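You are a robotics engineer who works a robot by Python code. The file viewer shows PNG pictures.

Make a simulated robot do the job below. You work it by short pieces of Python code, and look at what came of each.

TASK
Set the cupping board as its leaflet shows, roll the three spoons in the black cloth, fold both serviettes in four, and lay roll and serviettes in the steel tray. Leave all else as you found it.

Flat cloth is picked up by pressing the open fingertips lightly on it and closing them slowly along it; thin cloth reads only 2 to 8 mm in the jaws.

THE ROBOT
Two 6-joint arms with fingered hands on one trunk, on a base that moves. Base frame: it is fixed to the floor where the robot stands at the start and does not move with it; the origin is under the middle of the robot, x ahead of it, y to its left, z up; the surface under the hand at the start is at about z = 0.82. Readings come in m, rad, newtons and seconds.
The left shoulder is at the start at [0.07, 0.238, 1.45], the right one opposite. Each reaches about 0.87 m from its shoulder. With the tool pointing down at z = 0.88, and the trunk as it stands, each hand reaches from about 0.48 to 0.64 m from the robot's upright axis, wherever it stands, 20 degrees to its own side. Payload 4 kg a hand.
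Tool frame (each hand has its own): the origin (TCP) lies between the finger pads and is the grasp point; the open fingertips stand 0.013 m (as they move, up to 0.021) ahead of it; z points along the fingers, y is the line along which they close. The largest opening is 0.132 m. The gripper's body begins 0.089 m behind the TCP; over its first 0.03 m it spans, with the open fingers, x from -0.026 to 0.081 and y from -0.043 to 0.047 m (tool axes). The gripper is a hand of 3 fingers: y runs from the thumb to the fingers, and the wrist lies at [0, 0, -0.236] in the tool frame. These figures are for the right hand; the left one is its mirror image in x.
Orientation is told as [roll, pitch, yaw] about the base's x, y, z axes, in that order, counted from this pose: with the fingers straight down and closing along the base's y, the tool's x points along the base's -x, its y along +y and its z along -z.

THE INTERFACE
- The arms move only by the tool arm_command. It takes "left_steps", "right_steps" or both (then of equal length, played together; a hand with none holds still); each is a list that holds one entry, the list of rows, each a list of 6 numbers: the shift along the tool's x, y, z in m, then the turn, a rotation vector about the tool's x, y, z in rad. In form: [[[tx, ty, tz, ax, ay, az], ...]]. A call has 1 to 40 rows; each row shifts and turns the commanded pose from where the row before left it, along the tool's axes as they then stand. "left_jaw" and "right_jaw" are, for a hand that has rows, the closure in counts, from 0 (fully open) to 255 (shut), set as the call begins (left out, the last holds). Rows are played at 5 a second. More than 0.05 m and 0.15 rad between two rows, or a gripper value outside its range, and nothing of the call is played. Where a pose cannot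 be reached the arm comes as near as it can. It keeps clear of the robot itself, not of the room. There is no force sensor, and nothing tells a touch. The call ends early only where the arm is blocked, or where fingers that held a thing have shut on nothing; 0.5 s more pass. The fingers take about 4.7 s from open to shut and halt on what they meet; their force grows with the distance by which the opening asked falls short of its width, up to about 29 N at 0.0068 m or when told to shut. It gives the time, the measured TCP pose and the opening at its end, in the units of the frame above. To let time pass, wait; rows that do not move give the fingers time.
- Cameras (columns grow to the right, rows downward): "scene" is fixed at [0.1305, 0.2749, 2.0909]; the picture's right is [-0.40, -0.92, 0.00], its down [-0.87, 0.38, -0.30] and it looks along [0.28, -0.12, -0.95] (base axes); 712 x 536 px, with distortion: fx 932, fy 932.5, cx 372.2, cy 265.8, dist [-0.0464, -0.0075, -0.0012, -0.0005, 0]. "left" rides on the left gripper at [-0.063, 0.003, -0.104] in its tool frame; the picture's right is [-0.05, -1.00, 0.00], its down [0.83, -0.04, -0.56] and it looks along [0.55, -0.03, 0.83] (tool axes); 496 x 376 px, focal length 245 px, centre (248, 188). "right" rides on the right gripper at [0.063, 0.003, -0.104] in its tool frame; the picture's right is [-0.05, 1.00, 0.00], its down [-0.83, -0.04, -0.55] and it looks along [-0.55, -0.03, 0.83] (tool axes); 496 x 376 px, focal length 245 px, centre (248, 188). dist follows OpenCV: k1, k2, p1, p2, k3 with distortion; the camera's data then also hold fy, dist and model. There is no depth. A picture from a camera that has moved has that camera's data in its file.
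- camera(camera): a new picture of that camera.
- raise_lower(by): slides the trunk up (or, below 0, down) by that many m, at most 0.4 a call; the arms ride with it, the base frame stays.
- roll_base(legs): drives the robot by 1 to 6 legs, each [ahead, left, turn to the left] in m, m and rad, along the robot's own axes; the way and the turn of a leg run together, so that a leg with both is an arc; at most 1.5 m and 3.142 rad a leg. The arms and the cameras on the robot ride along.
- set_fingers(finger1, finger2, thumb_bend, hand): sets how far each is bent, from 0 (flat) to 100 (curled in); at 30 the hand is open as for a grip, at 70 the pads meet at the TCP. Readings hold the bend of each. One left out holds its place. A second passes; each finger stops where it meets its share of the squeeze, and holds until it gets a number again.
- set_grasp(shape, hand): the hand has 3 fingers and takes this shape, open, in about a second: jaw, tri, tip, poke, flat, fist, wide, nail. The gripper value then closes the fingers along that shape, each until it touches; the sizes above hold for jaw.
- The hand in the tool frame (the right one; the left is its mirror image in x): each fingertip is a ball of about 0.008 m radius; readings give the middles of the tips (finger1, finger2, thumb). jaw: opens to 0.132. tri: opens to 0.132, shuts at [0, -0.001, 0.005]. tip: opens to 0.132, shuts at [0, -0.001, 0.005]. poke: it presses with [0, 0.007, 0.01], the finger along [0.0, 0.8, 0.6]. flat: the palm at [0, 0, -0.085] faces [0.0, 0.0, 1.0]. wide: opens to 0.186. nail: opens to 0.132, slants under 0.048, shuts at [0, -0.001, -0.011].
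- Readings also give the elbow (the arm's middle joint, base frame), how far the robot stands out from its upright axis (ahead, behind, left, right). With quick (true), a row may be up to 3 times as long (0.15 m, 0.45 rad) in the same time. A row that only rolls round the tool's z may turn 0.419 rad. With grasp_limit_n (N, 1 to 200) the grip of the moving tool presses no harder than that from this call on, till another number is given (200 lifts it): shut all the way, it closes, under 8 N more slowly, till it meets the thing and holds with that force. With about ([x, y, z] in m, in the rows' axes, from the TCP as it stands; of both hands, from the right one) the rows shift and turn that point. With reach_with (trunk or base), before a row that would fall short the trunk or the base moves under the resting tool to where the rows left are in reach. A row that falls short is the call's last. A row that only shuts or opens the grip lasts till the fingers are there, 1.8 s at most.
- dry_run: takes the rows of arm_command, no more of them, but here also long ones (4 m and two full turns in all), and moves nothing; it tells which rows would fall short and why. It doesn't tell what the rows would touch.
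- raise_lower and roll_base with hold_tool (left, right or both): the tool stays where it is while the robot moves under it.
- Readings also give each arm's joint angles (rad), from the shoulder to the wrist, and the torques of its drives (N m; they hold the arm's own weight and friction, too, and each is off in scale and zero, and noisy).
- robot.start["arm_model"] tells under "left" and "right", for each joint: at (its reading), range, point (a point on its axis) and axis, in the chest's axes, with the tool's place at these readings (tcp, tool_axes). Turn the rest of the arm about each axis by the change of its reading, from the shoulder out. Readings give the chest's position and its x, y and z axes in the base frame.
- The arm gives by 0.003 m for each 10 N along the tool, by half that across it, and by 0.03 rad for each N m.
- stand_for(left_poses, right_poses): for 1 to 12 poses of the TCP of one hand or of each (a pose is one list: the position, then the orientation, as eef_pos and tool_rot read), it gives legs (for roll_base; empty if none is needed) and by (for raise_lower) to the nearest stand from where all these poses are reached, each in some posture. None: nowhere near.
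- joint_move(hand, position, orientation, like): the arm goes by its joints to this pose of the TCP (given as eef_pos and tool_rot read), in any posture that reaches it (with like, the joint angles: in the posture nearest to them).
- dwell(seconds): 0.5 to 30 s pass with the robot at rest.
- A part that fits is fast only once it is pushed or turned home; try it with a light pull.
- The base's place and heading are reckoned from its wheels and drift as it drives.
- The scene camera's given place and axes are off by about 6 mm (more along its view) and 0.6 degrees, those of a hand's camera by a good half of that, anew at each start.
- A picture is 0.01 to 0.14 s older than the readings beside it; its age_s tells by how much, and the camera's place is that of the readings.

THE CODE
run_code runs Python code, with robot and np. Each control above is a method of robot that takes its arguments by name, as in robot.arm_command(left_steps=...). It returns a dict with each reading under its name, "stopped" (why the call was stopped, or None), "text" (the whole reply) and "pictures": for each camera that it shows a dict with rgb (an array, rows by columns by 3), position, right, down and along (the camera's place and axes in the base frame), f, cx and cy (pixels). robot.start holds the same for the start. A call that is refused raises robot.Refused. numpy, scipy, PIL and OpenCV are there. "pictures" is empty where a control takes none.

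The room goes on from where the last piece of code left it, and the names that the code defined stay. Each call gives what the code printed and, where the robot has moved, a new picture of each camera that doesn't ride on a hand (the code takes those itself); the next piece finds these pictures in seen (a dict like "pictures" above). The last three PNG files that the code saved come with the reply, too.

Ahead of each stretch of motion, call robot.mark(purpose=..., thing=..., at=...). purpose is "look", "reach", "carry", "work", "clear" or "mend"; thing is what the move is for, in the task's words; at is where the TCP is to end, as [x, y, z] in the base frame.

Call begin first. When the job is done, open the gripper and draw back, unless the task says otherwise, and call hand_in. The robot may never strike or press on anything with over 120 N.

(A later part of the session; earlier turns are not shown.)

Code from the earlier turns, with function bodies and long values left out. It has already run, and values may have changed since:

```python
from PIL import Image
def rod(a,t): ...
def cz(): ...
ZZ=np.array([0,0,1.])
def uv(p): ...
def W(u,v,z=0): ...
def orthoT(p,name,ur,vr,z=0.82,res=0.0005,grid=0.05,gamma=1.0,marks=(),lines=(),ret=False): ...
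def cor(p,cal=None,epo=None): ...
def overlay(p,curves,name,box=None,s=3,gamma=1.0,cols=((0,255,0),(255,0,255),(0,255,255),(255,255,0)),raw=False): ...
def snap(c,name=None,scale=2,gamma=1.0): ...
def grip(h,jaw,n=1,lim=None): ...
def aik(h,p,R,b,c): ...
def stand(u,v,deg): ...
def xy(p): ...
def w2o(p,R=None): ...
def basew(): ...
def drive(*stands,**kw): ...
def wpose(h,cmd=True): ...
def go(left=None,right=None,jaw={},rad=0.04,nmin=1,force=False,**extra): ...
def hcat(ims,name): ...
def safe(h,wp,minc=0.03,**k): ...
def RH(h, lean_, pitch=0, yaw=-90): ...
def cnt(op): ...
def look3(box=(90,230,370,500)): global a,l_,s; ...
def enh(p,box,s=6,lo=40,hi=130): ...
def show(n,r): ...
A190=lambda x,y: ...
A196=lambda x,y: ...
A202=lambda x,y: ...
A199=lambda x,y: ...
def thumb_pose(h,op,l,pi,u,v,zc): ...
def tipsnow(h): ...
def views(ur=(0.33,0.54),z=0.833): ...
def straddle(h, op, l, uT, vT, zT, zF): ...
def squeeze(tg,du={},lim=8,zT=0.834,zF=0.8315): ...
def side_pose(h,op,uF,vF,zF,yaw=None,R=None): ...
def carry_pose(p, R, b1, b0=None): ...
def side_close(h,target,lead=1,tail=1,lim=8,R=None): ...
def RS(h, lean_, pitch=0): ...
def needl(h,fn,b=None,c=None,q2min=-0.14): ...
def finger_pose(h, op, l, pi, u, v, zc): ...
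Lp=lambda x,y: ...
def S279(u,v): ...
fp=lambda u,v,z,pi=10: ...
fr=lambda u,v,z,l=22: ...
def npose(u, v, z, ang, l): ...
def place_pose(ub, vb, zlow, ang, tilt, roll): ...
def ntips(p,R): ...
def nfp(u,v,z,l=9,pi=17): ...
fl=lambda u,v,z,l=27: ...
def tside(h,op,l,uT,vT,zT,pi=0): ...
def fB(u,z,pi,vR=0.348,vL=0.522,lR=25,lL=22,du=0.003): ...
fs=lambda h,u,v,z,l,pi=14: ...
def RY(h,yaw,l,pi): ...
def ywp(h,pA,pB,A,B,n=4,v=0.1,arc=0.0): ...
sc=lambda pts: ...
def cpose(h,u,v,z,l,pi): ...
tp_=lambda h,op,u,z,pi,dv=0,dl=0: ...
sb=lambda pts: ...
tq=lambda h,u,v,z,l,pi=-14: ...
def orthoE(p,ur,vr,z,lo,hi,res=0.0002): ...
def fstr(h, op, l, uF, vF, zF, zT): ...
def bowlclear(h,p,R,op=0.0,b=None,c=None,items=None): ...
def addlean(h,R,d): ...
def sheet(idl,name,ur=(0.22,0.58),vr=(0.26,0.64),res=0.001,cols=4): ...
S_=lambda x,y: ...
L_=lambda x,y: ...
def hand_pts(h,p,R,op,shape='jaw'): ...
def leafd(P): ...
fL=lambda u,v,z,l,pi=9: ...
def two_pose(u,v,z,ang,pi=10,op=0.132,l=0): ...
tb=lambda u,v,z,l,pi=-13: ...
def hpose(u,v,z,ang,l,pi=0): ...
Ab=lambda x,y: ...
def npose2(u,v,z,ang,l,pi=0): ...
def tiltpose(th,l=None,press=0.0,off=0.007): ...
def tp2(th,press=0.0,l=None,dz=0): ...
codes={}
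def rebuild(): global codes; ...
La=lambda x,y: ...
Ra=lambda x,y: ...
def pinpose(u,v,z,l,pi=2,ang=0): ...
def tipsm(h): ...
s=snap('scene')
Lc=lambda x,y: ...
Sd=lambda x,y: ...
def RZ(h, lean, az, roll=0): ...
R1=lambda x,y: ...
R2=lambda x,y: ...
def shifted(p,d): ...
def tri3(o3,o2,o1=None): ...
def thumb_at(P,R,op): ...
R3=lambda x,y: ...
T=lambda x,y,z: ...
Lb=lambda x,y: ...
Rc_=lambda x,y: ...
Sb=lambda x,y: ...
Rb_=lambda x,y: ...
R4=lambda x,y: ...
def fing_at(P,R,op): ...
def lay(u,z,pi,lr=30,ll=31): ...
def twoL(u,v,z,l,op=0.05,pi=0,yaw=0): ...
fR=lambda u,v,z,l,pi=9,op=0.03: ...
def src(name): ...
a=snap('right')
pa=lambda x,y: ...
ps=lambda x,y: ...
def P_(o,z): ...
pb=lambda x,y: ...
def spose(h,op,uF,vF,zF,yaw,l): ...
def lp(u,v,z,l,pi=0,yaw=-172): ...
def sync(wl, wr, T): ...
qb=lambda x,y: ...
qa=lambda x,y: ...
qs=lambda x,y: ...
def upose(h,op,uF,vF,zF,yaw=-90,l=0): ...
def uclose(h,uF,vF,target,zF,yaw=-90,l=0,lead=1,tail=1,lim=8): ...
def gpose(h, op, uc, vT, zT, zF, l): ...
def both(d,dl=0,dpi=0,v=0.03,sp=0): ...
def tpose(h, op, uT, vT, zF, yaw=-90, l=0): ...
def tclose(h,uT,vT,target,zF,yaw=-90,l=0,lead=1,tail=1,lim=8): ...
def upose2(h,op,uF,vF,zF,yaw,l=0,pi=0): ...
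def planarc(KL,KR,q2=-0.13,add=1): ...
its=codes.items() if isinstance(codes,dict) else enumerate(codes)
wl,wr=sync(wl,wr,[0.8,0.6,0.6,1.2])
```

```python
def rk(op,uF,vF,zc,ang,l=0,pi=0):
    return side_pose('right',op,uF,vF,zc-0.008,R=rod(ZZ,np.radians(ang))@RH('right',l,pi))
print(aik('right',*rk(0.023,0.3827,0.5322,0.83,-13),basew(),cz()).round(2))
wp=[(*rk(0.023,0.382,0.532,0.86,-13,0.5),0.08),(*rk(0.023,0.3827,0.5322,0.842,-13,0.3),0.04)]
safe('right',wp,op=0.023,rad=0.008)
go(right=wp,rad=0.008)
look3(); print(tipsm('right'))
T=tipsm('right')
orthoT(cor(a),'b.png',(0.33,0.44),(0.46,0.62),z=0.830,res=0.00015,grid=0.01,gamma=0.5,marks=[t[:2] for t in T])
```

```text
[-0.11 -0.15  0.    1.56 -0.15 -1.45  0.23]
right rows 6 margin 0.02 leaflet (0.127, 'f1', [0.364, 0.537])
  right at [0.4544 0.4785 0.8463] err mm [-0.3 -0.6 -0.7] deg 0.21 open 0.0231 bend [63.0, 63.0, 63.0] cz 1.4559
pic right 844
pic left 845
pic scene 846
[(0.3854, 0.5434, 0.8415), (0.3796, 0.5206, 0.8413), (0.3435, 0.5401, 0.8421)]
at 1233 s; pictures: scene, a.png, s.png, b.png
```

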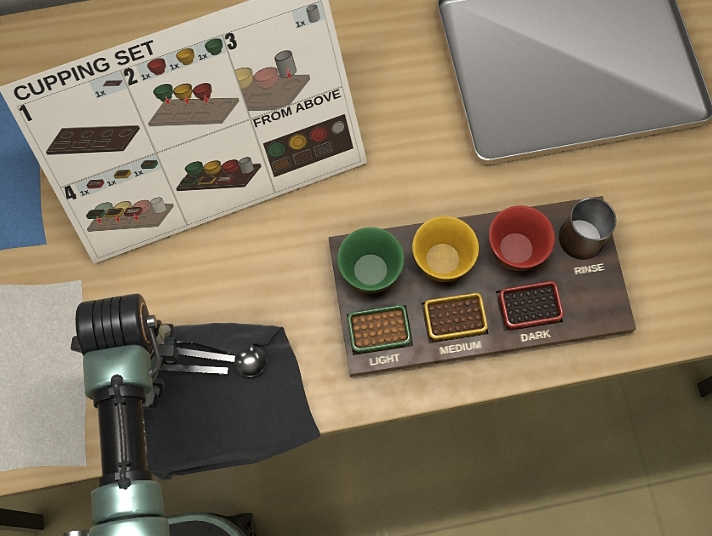

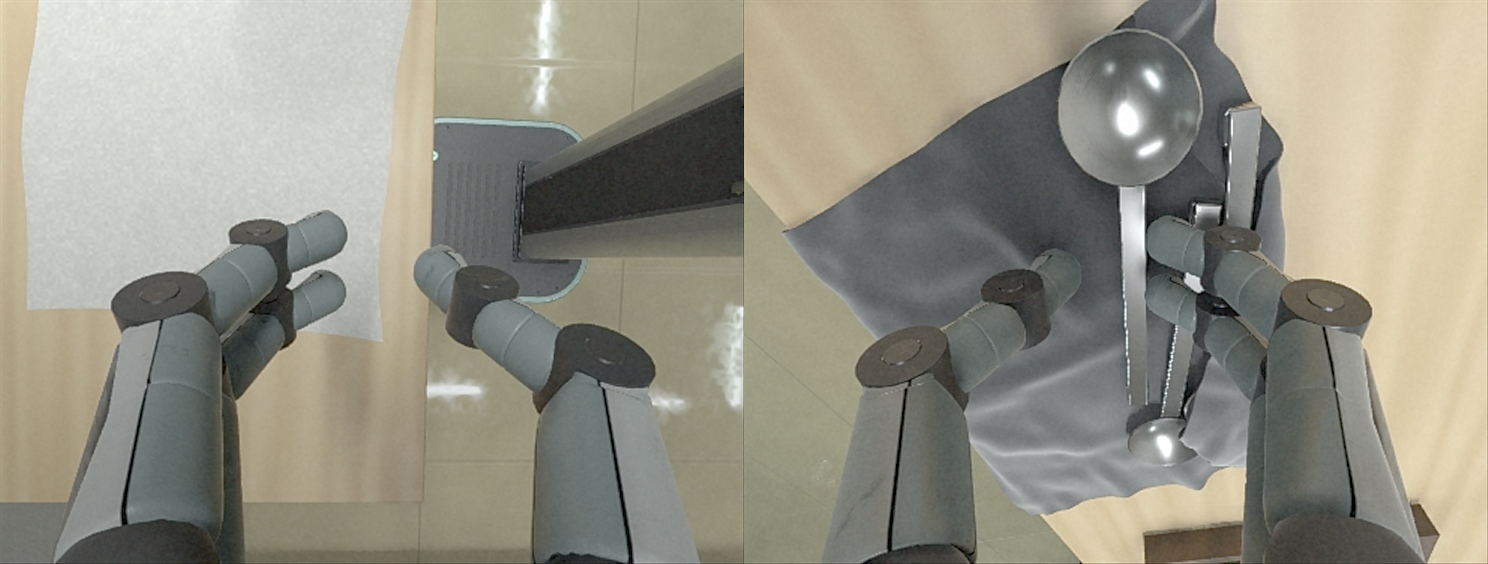

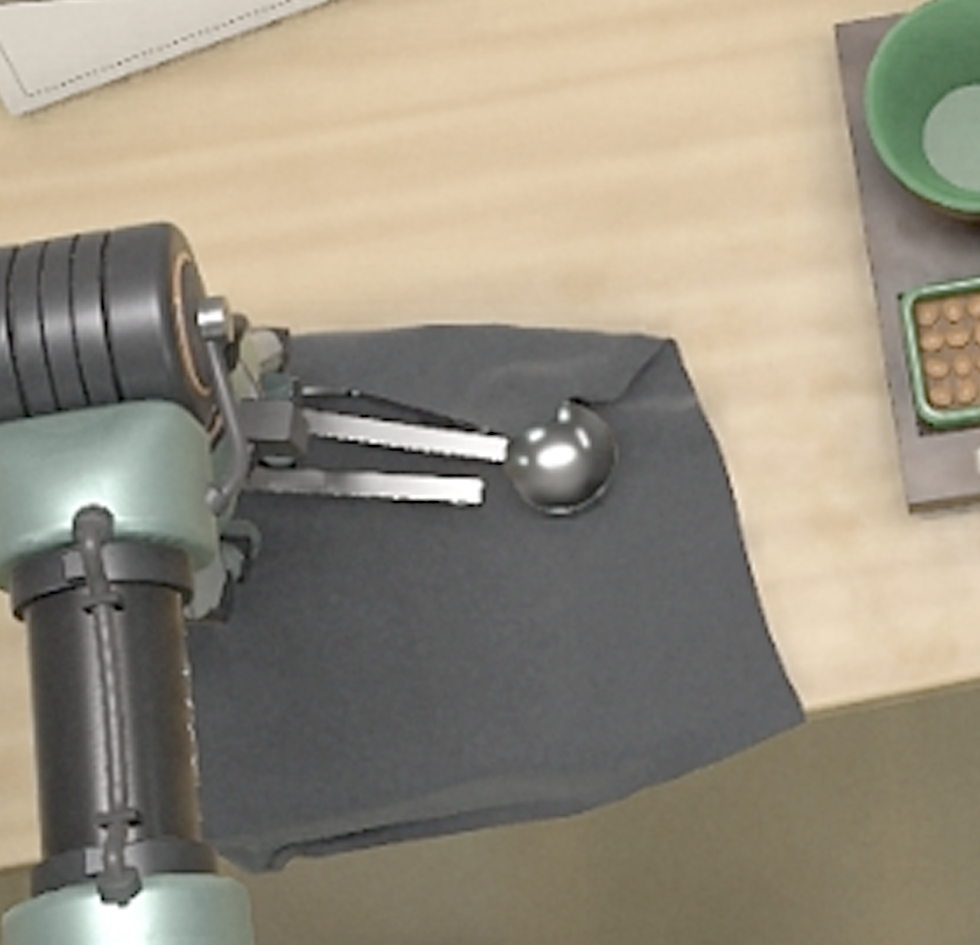

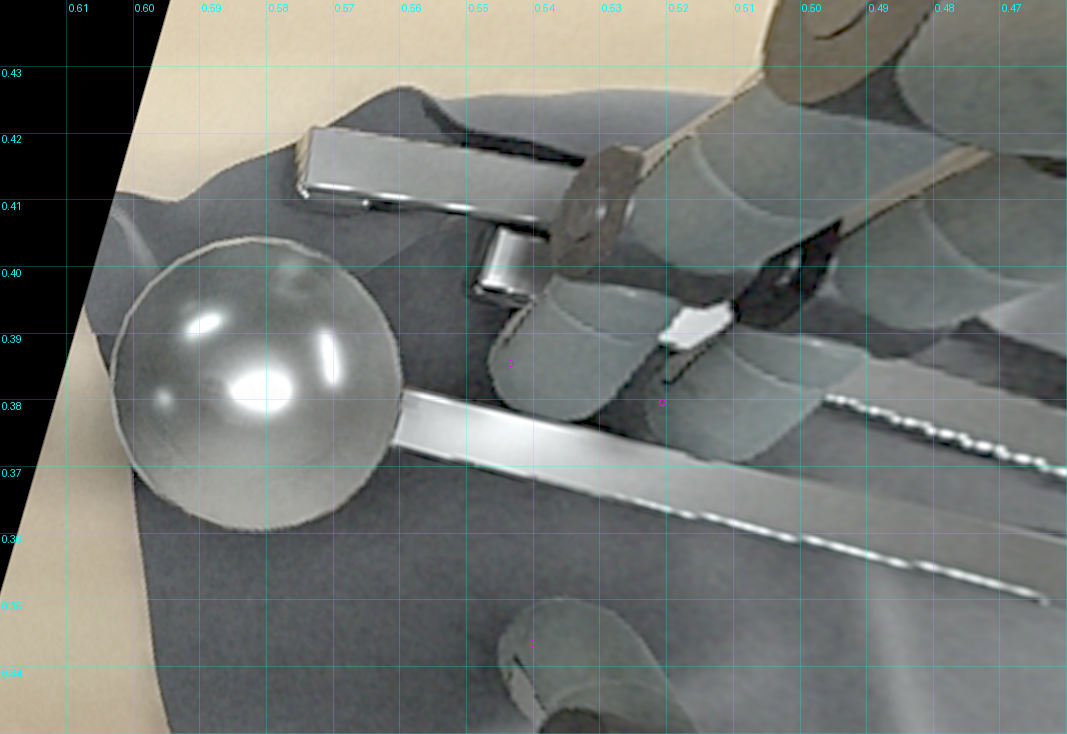

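```python
wp=[(*rk(0.023,0.3827,0.5322,0.8352,-13,0.3),0.02),(*rk(0.023,0.376,0.5336,0.8312,-13,0.3),0.02),(*rk(0.023,0.367,0.533,0.8300,-12,0.3),0.025)]
go(right=wp,rad=0.003)
a1=snap('right')
grip('right',255,1,lim=4)
a=snap('right'); print(tipsm('right'))
hcat([overlay(k,[],None,s=1.5,gamma=0.55) for k in (a1,a)],'a.png')
orthoT(cor(a),'b.png',(0.30,0.44),(0.38,0.62),z=0.830,res=0.00022,grid=0.01,gamma=0.5)
```

```text
right at [0.4387 0.4814 0.8351] err mm [-0.5 -0.7  0.1] deg 0.38 open 0.0231 bend [63.0, 63.0, 63.0] cz 1.4559
pic right 847
 grip right t 1236.1 open 0.0044 bend [66.0, 69.0, 69.0] tips [[0.012, 0.0139, 0.0064], [-0.0116, 0.0106, 0.0056], [0.0007, -0.0113, 0.0047]] None
pic right 848
[(0.3637, 0.5453, 0.829), (0.3555, 0.523, 0.8298), (0.3367, 0.5397, 0.8307)]
at 1236 s; pictures: scene, a.png, b.png
```

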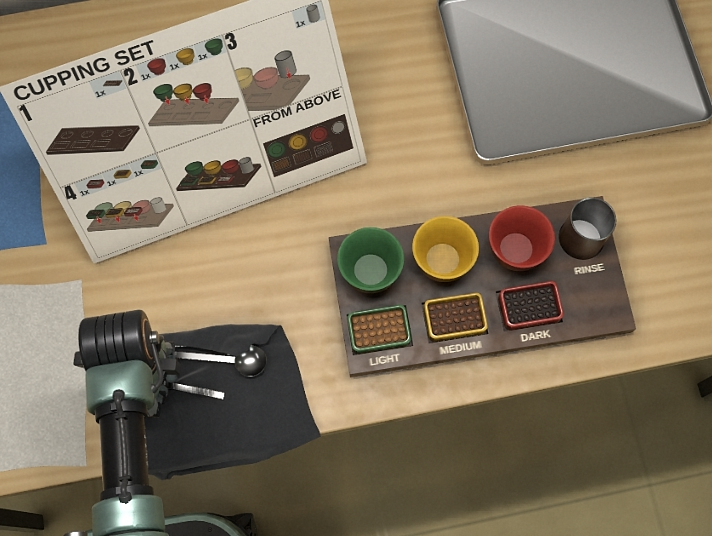

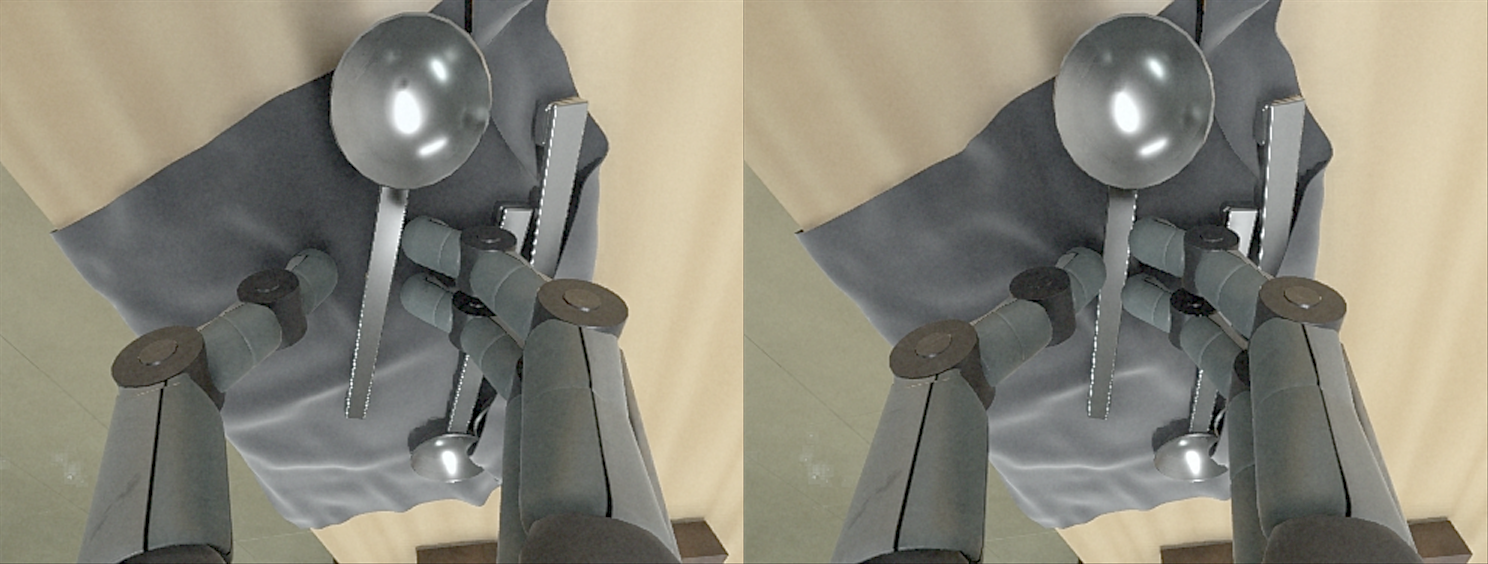

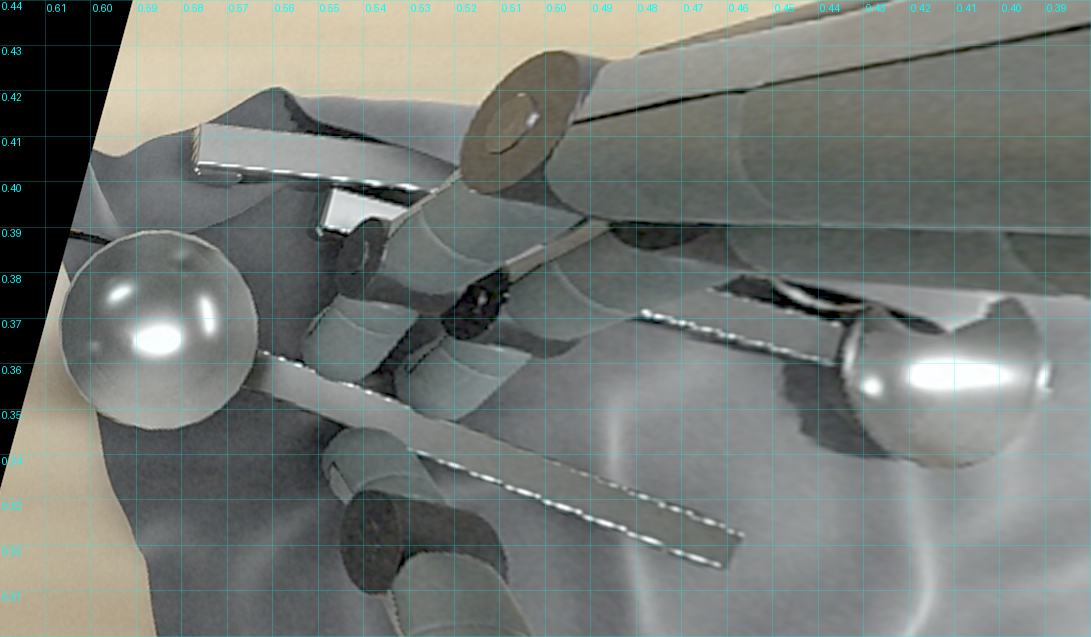

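```python
robot.mark(purpose='carry',thing='spoon 3 (to the middle of the black cloth)',at=[float(x) for x in w2o(hpose(0.3226,0.4956,0.831,4.7,0.3)[0])])
p0,R0_=wpose('right'); c0=p0+0.0045*R0_[:,2]; print(uv(c0),c0[2])
wp=[(*hpose(*uv(c0),0.8355,-12,0.3),0.02),(*hpose(0.333,0.522,0.8365,-4,0.3),0.04),(*hpose(0.3226,0.4956,0.8350,4.7,0.3),0.04)]
go(right=wp,rad=0.006)
look3(); orthoT(cor(a),'b.png',(0.24,0.46),(0.34,0.62),z=0.831,res=0.00025,grid=0.01,gamma=0.5)
```

```text
[0.3479 0.5371] 0.8304999931461234
  right at [0.4074 0.4448 0.8405] err mm [-0.  -0.6  1. ] deg 0.26 open 0.0 bend [70.0, 71.0, 71.0] cz 1.4559
pic right 849
pic left 850
pic scene 851
at 1238 s; pictures: scene, a.png, s.png, b.png
```

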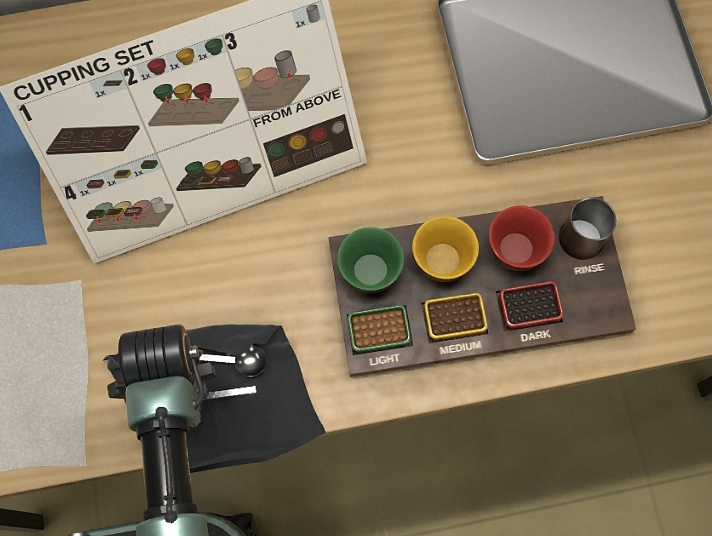

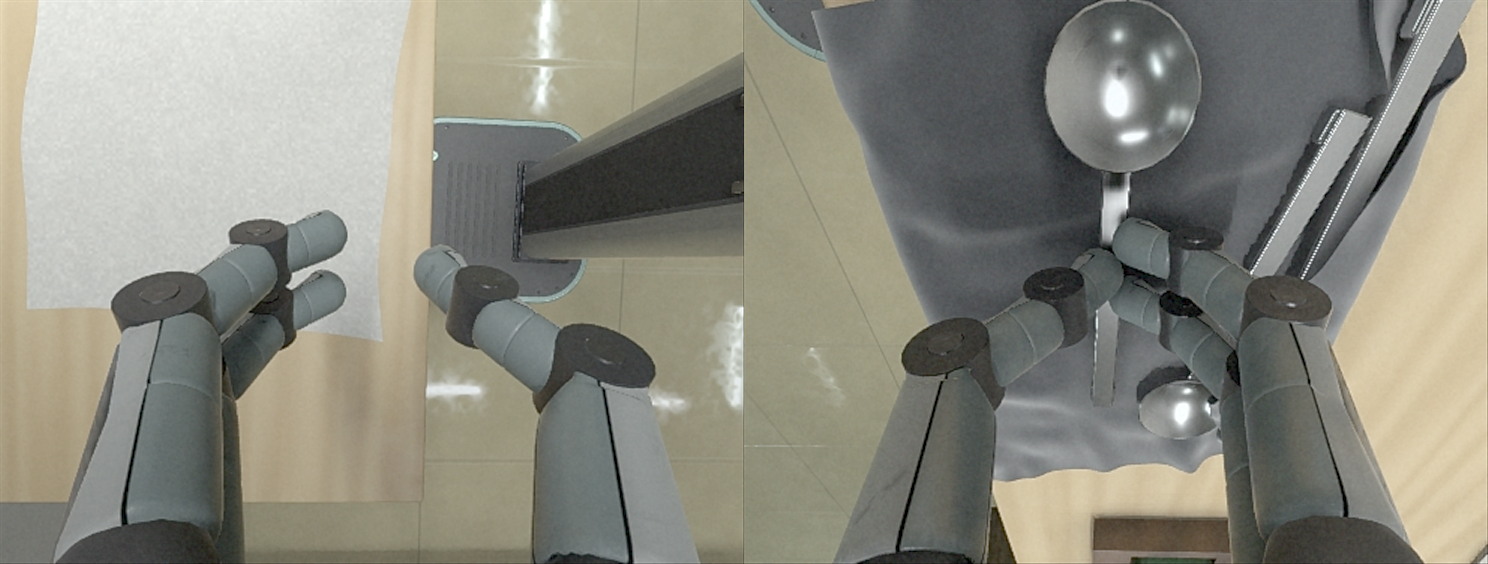

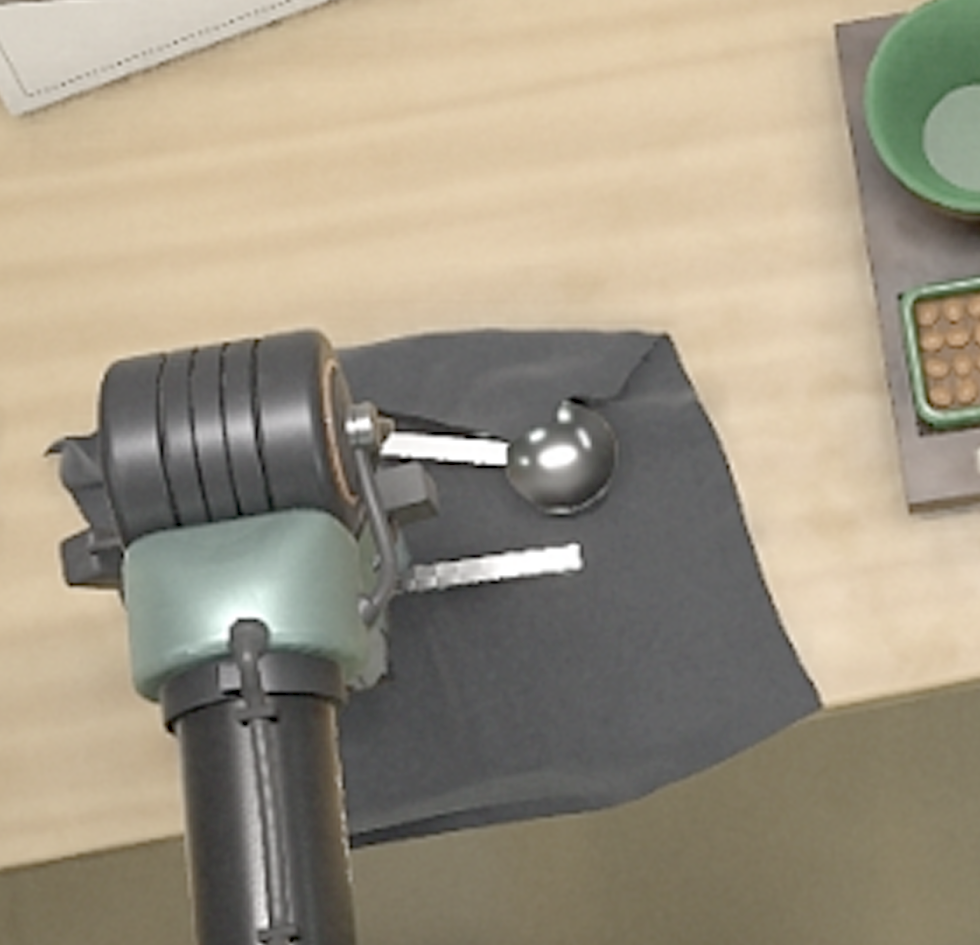

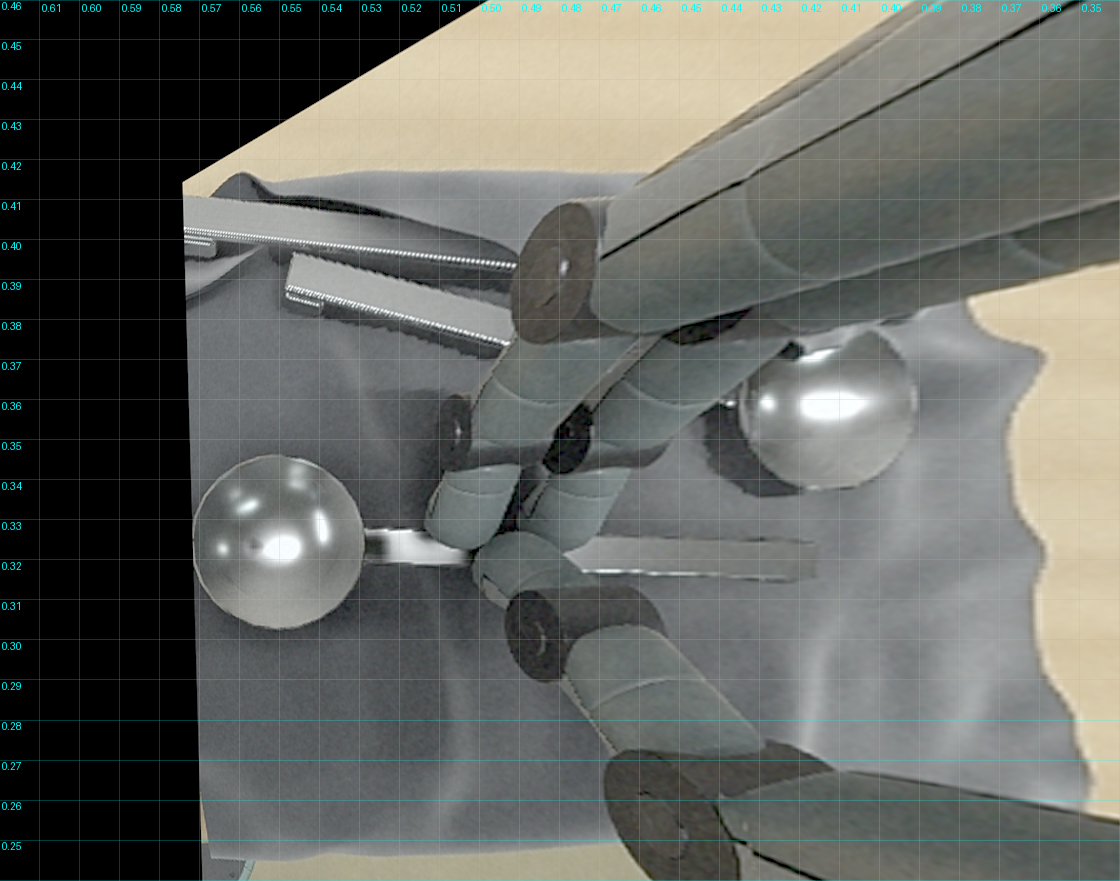

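```python
a_prev=a
robot.mark(purpose='mend',thing='spoon 2 (lay it straight on the cloth)',at=[float(x) for x in w2o(thumb_pose('right',0.023,0.3,-15,0.3815,0.505,0.84)[0])])
wp=[(*hpose(0.3226,0.4956,0.853,4.7,0.3),0.06),(*thumb_pose('right',0.023,0.3,-15,0.3815,0.505,0.853),0.07)]
safe('right',wp,op=0.023,rad=0.008)
go(right=wp,rad=0.008,jaw={'right':cnt(0.023)},grasp_limit_n=8)
look3(); T=tipsm('right'); print(T)
orthoT(cor(a),'b.png',(0.29,0.46),(0.36,0.62),z=0.830,res=0.00022,grid=0.01,gamma=0.5,marks=[t[:2] for t in T])
```

```text
right rows 8 margin 0.11 leaflet (0.122, 'f1', [0.4, 0.505])
  right at [0.4853 0.441  0.8618] err mm [-0.2 -1.  -0.6] deg 0.17 open 0.0222 bend [63.0, 63.0, 63.0] cz 1.4559
pic right 852
pic left 853
pic scene 854
[(0.4199, 0.5162, 0.8624), (0.4198, 0.4922, 0.8617), (0.3816, 0.5042, 0.8531)]
at 1240 s; pictures: scene, a.png, s.png, b.png
```

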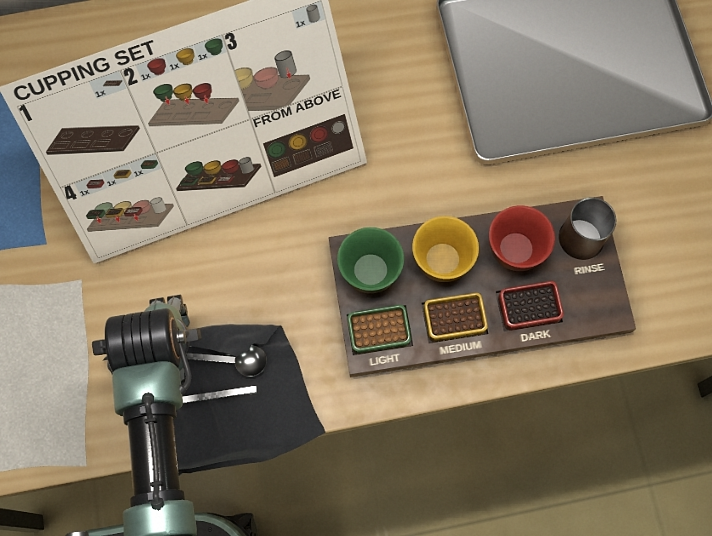

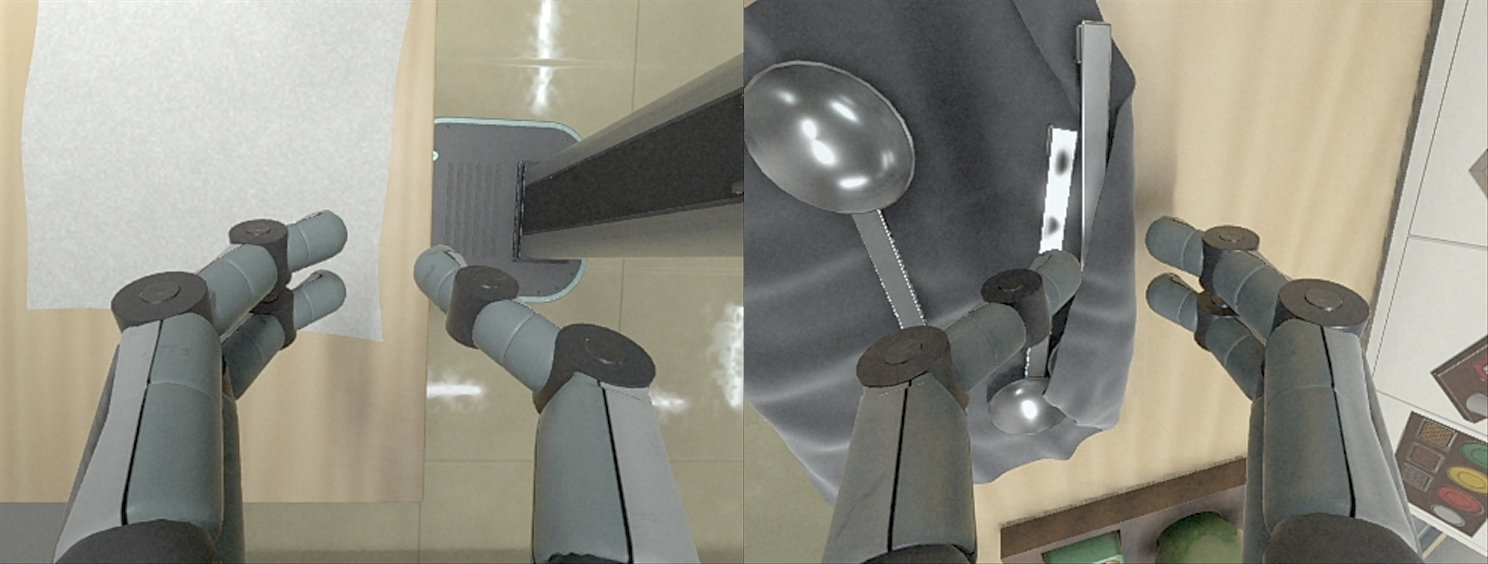

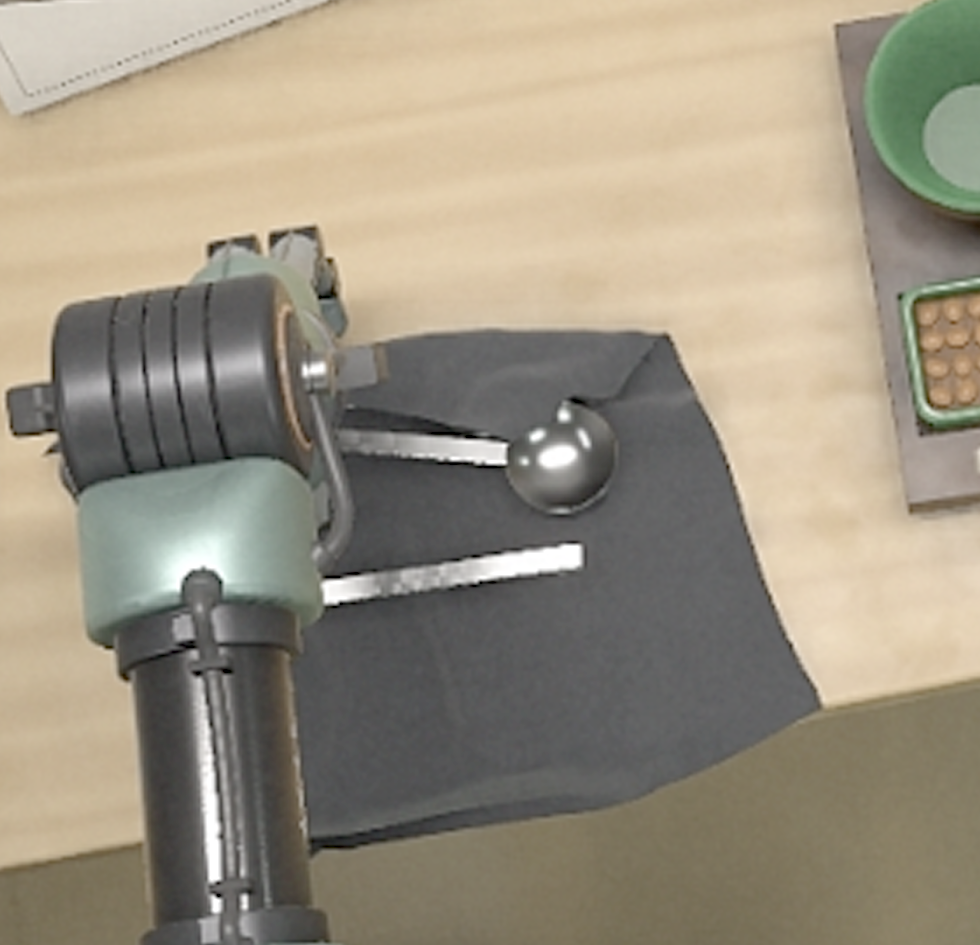

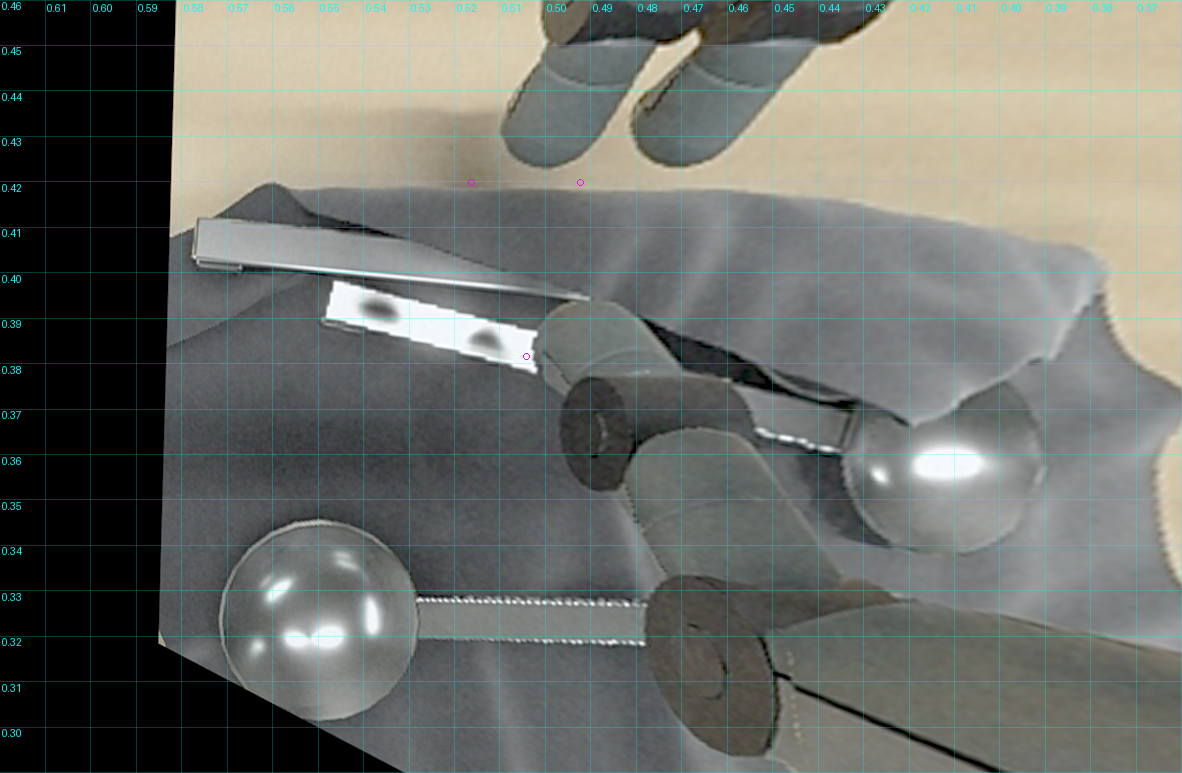

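```python
tp=lambda u,v,z,l=0.3,pi=-15: thumb_pose('right',0.0222,l,pi,u,v,z)
wp=[(*tp(0.3908,0.511,0.843),0.04),(*tp(0.3908,0.511,0.8372),0.015),(*tp(0.384,0.511,0.8362),0.015),(*tp(0.364,0.512,0.8358),0.025)]
go(right=wp,rad=0.002)
look3(); T=tipsm('right'); print(T)
orthoT(cor(a),'b.png',(0.29,0.46),(0.36,0.62),z=0.8295,res=0.00022,grid=0.01,gamma=0.5,marks=[t[:2] for t in T])
```

```text
right at [0.4688 0.451  0.8448] err mm [-0.2 -0.8 -0.3] deg 0.17 open 0.0224 bend [63.0, 63.0, 63.0] cz 1.4559
pic right 855
pic left 856
pic scene 857
[(0.402, 0.5233, 0.8454), (0.4019, 0.4993, 0.8447), (0.3637, 0.5113, 0.8361)]
at 1243 s; pictures: scene, a.png, s.png, b.png
```

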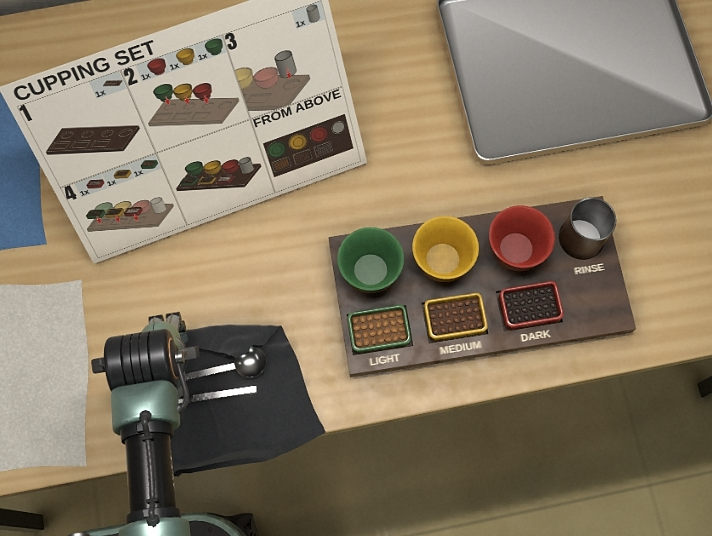

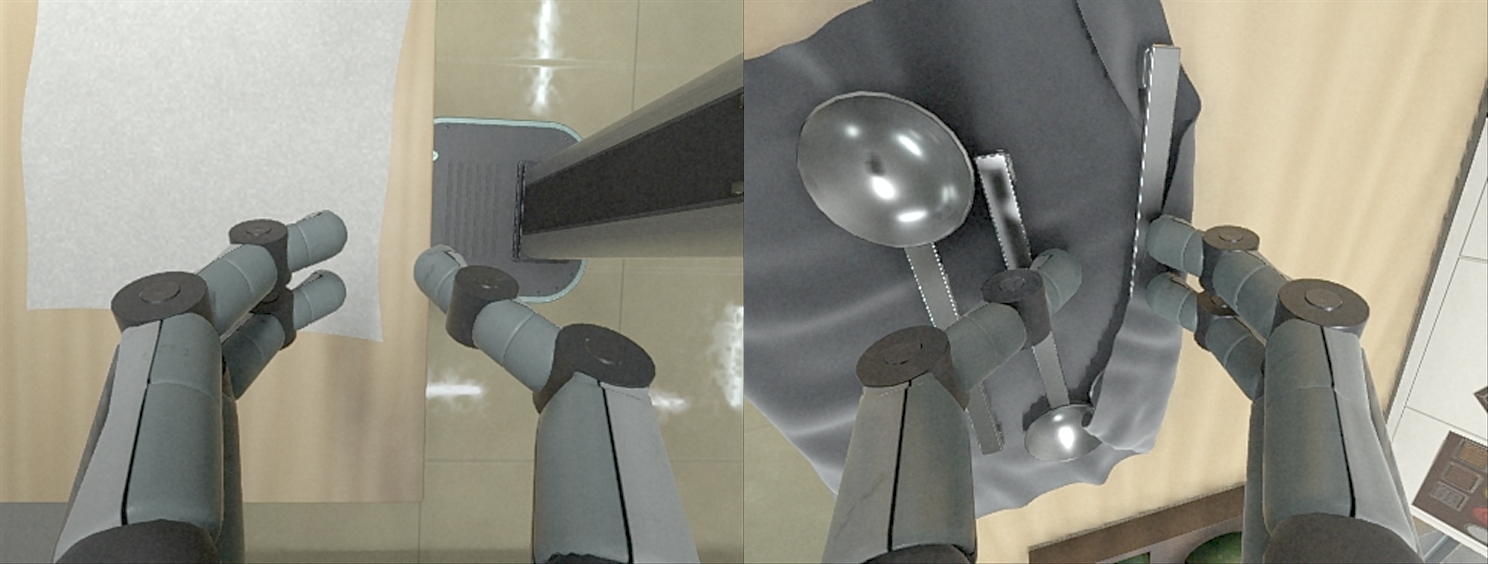

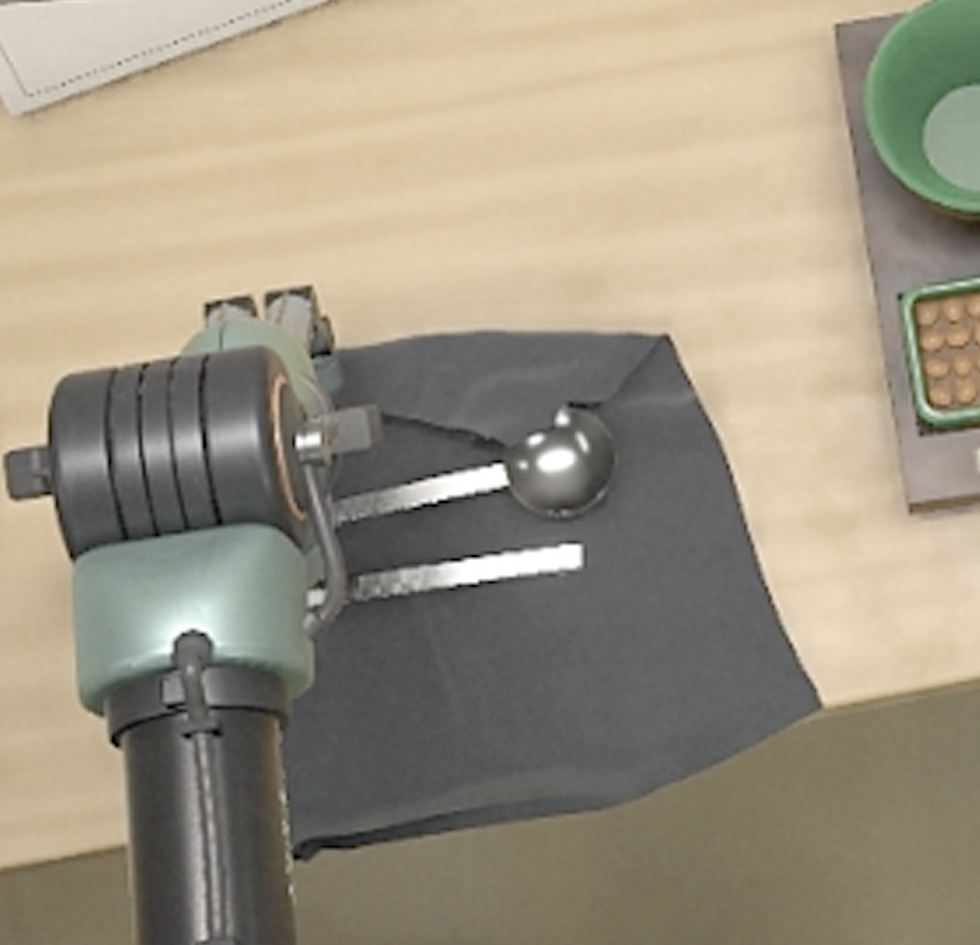

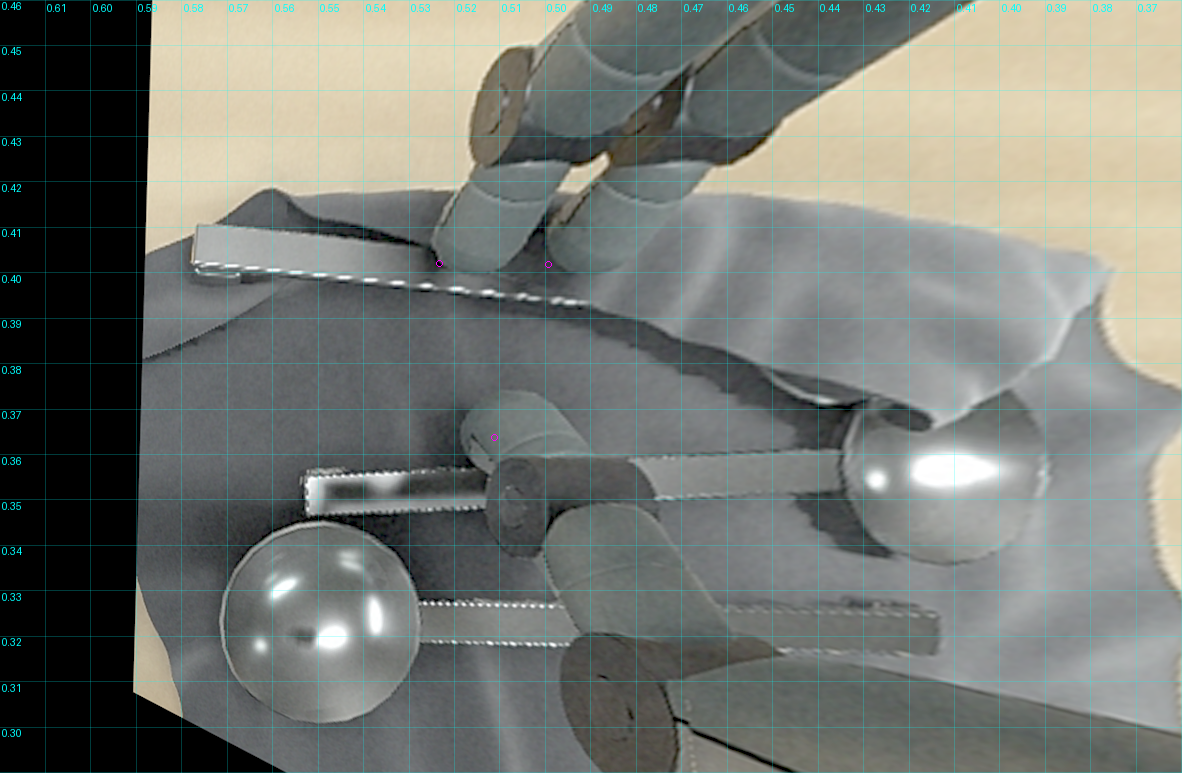

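```python
robot.mark(purpose='mend',thing='spoon 3 (centre it on the cloth)',at=[float(x) for x in w2o(tp(0.3235,0.524,0.8382)[0])])
l=needl('right',lambda l:tp(0.3235,0.538,0.84,l)); print(l); l=max(l,0.3)+0.5
wp=[(*tp(0.366,0.512,0.846),0.05),(*tp(0.326,0.537,0.848,l),0.07),(*tp(0.3235,0.538,0.842,l),0.03),(*tp(0.3235,0.538,0.8382,l),0.012),(*tp(0.3235,0.5235,0.8382,l),0.018)]
safe('right',wp,op=0.023,rad=0.002)
go(right=wp,rad=0.002)
look3(); T=tipsm('right'); print(T)
orthoT(cor(a),'b.png',(0.27,0.44),(0.36,0.62),z=0.8295,res=0.00022,grid=0.01,gamma=0.5,marks=[t[:2] for t in T])
```

```text
4.0
right rows 11 margin 0.05 leaflet (0.131, 'f1', [0.384, 0.512])
  right at [0.4314 0.4692 0.8504] err mm [ 0.5 -0.2  3. ] deg 0.30 open 0.0224 bend [63.0, 63.0, 63.0] cz 1.456
pic right 858
pic left 859
pic scene 860
[(0.362, 0.5354, 0.852), (0.3622, 0.5115, 0.8496), (0.3247, 0.5229, 0.8416)]
at 1245 s; pictures: scene, a.png, s.png, b.png
```

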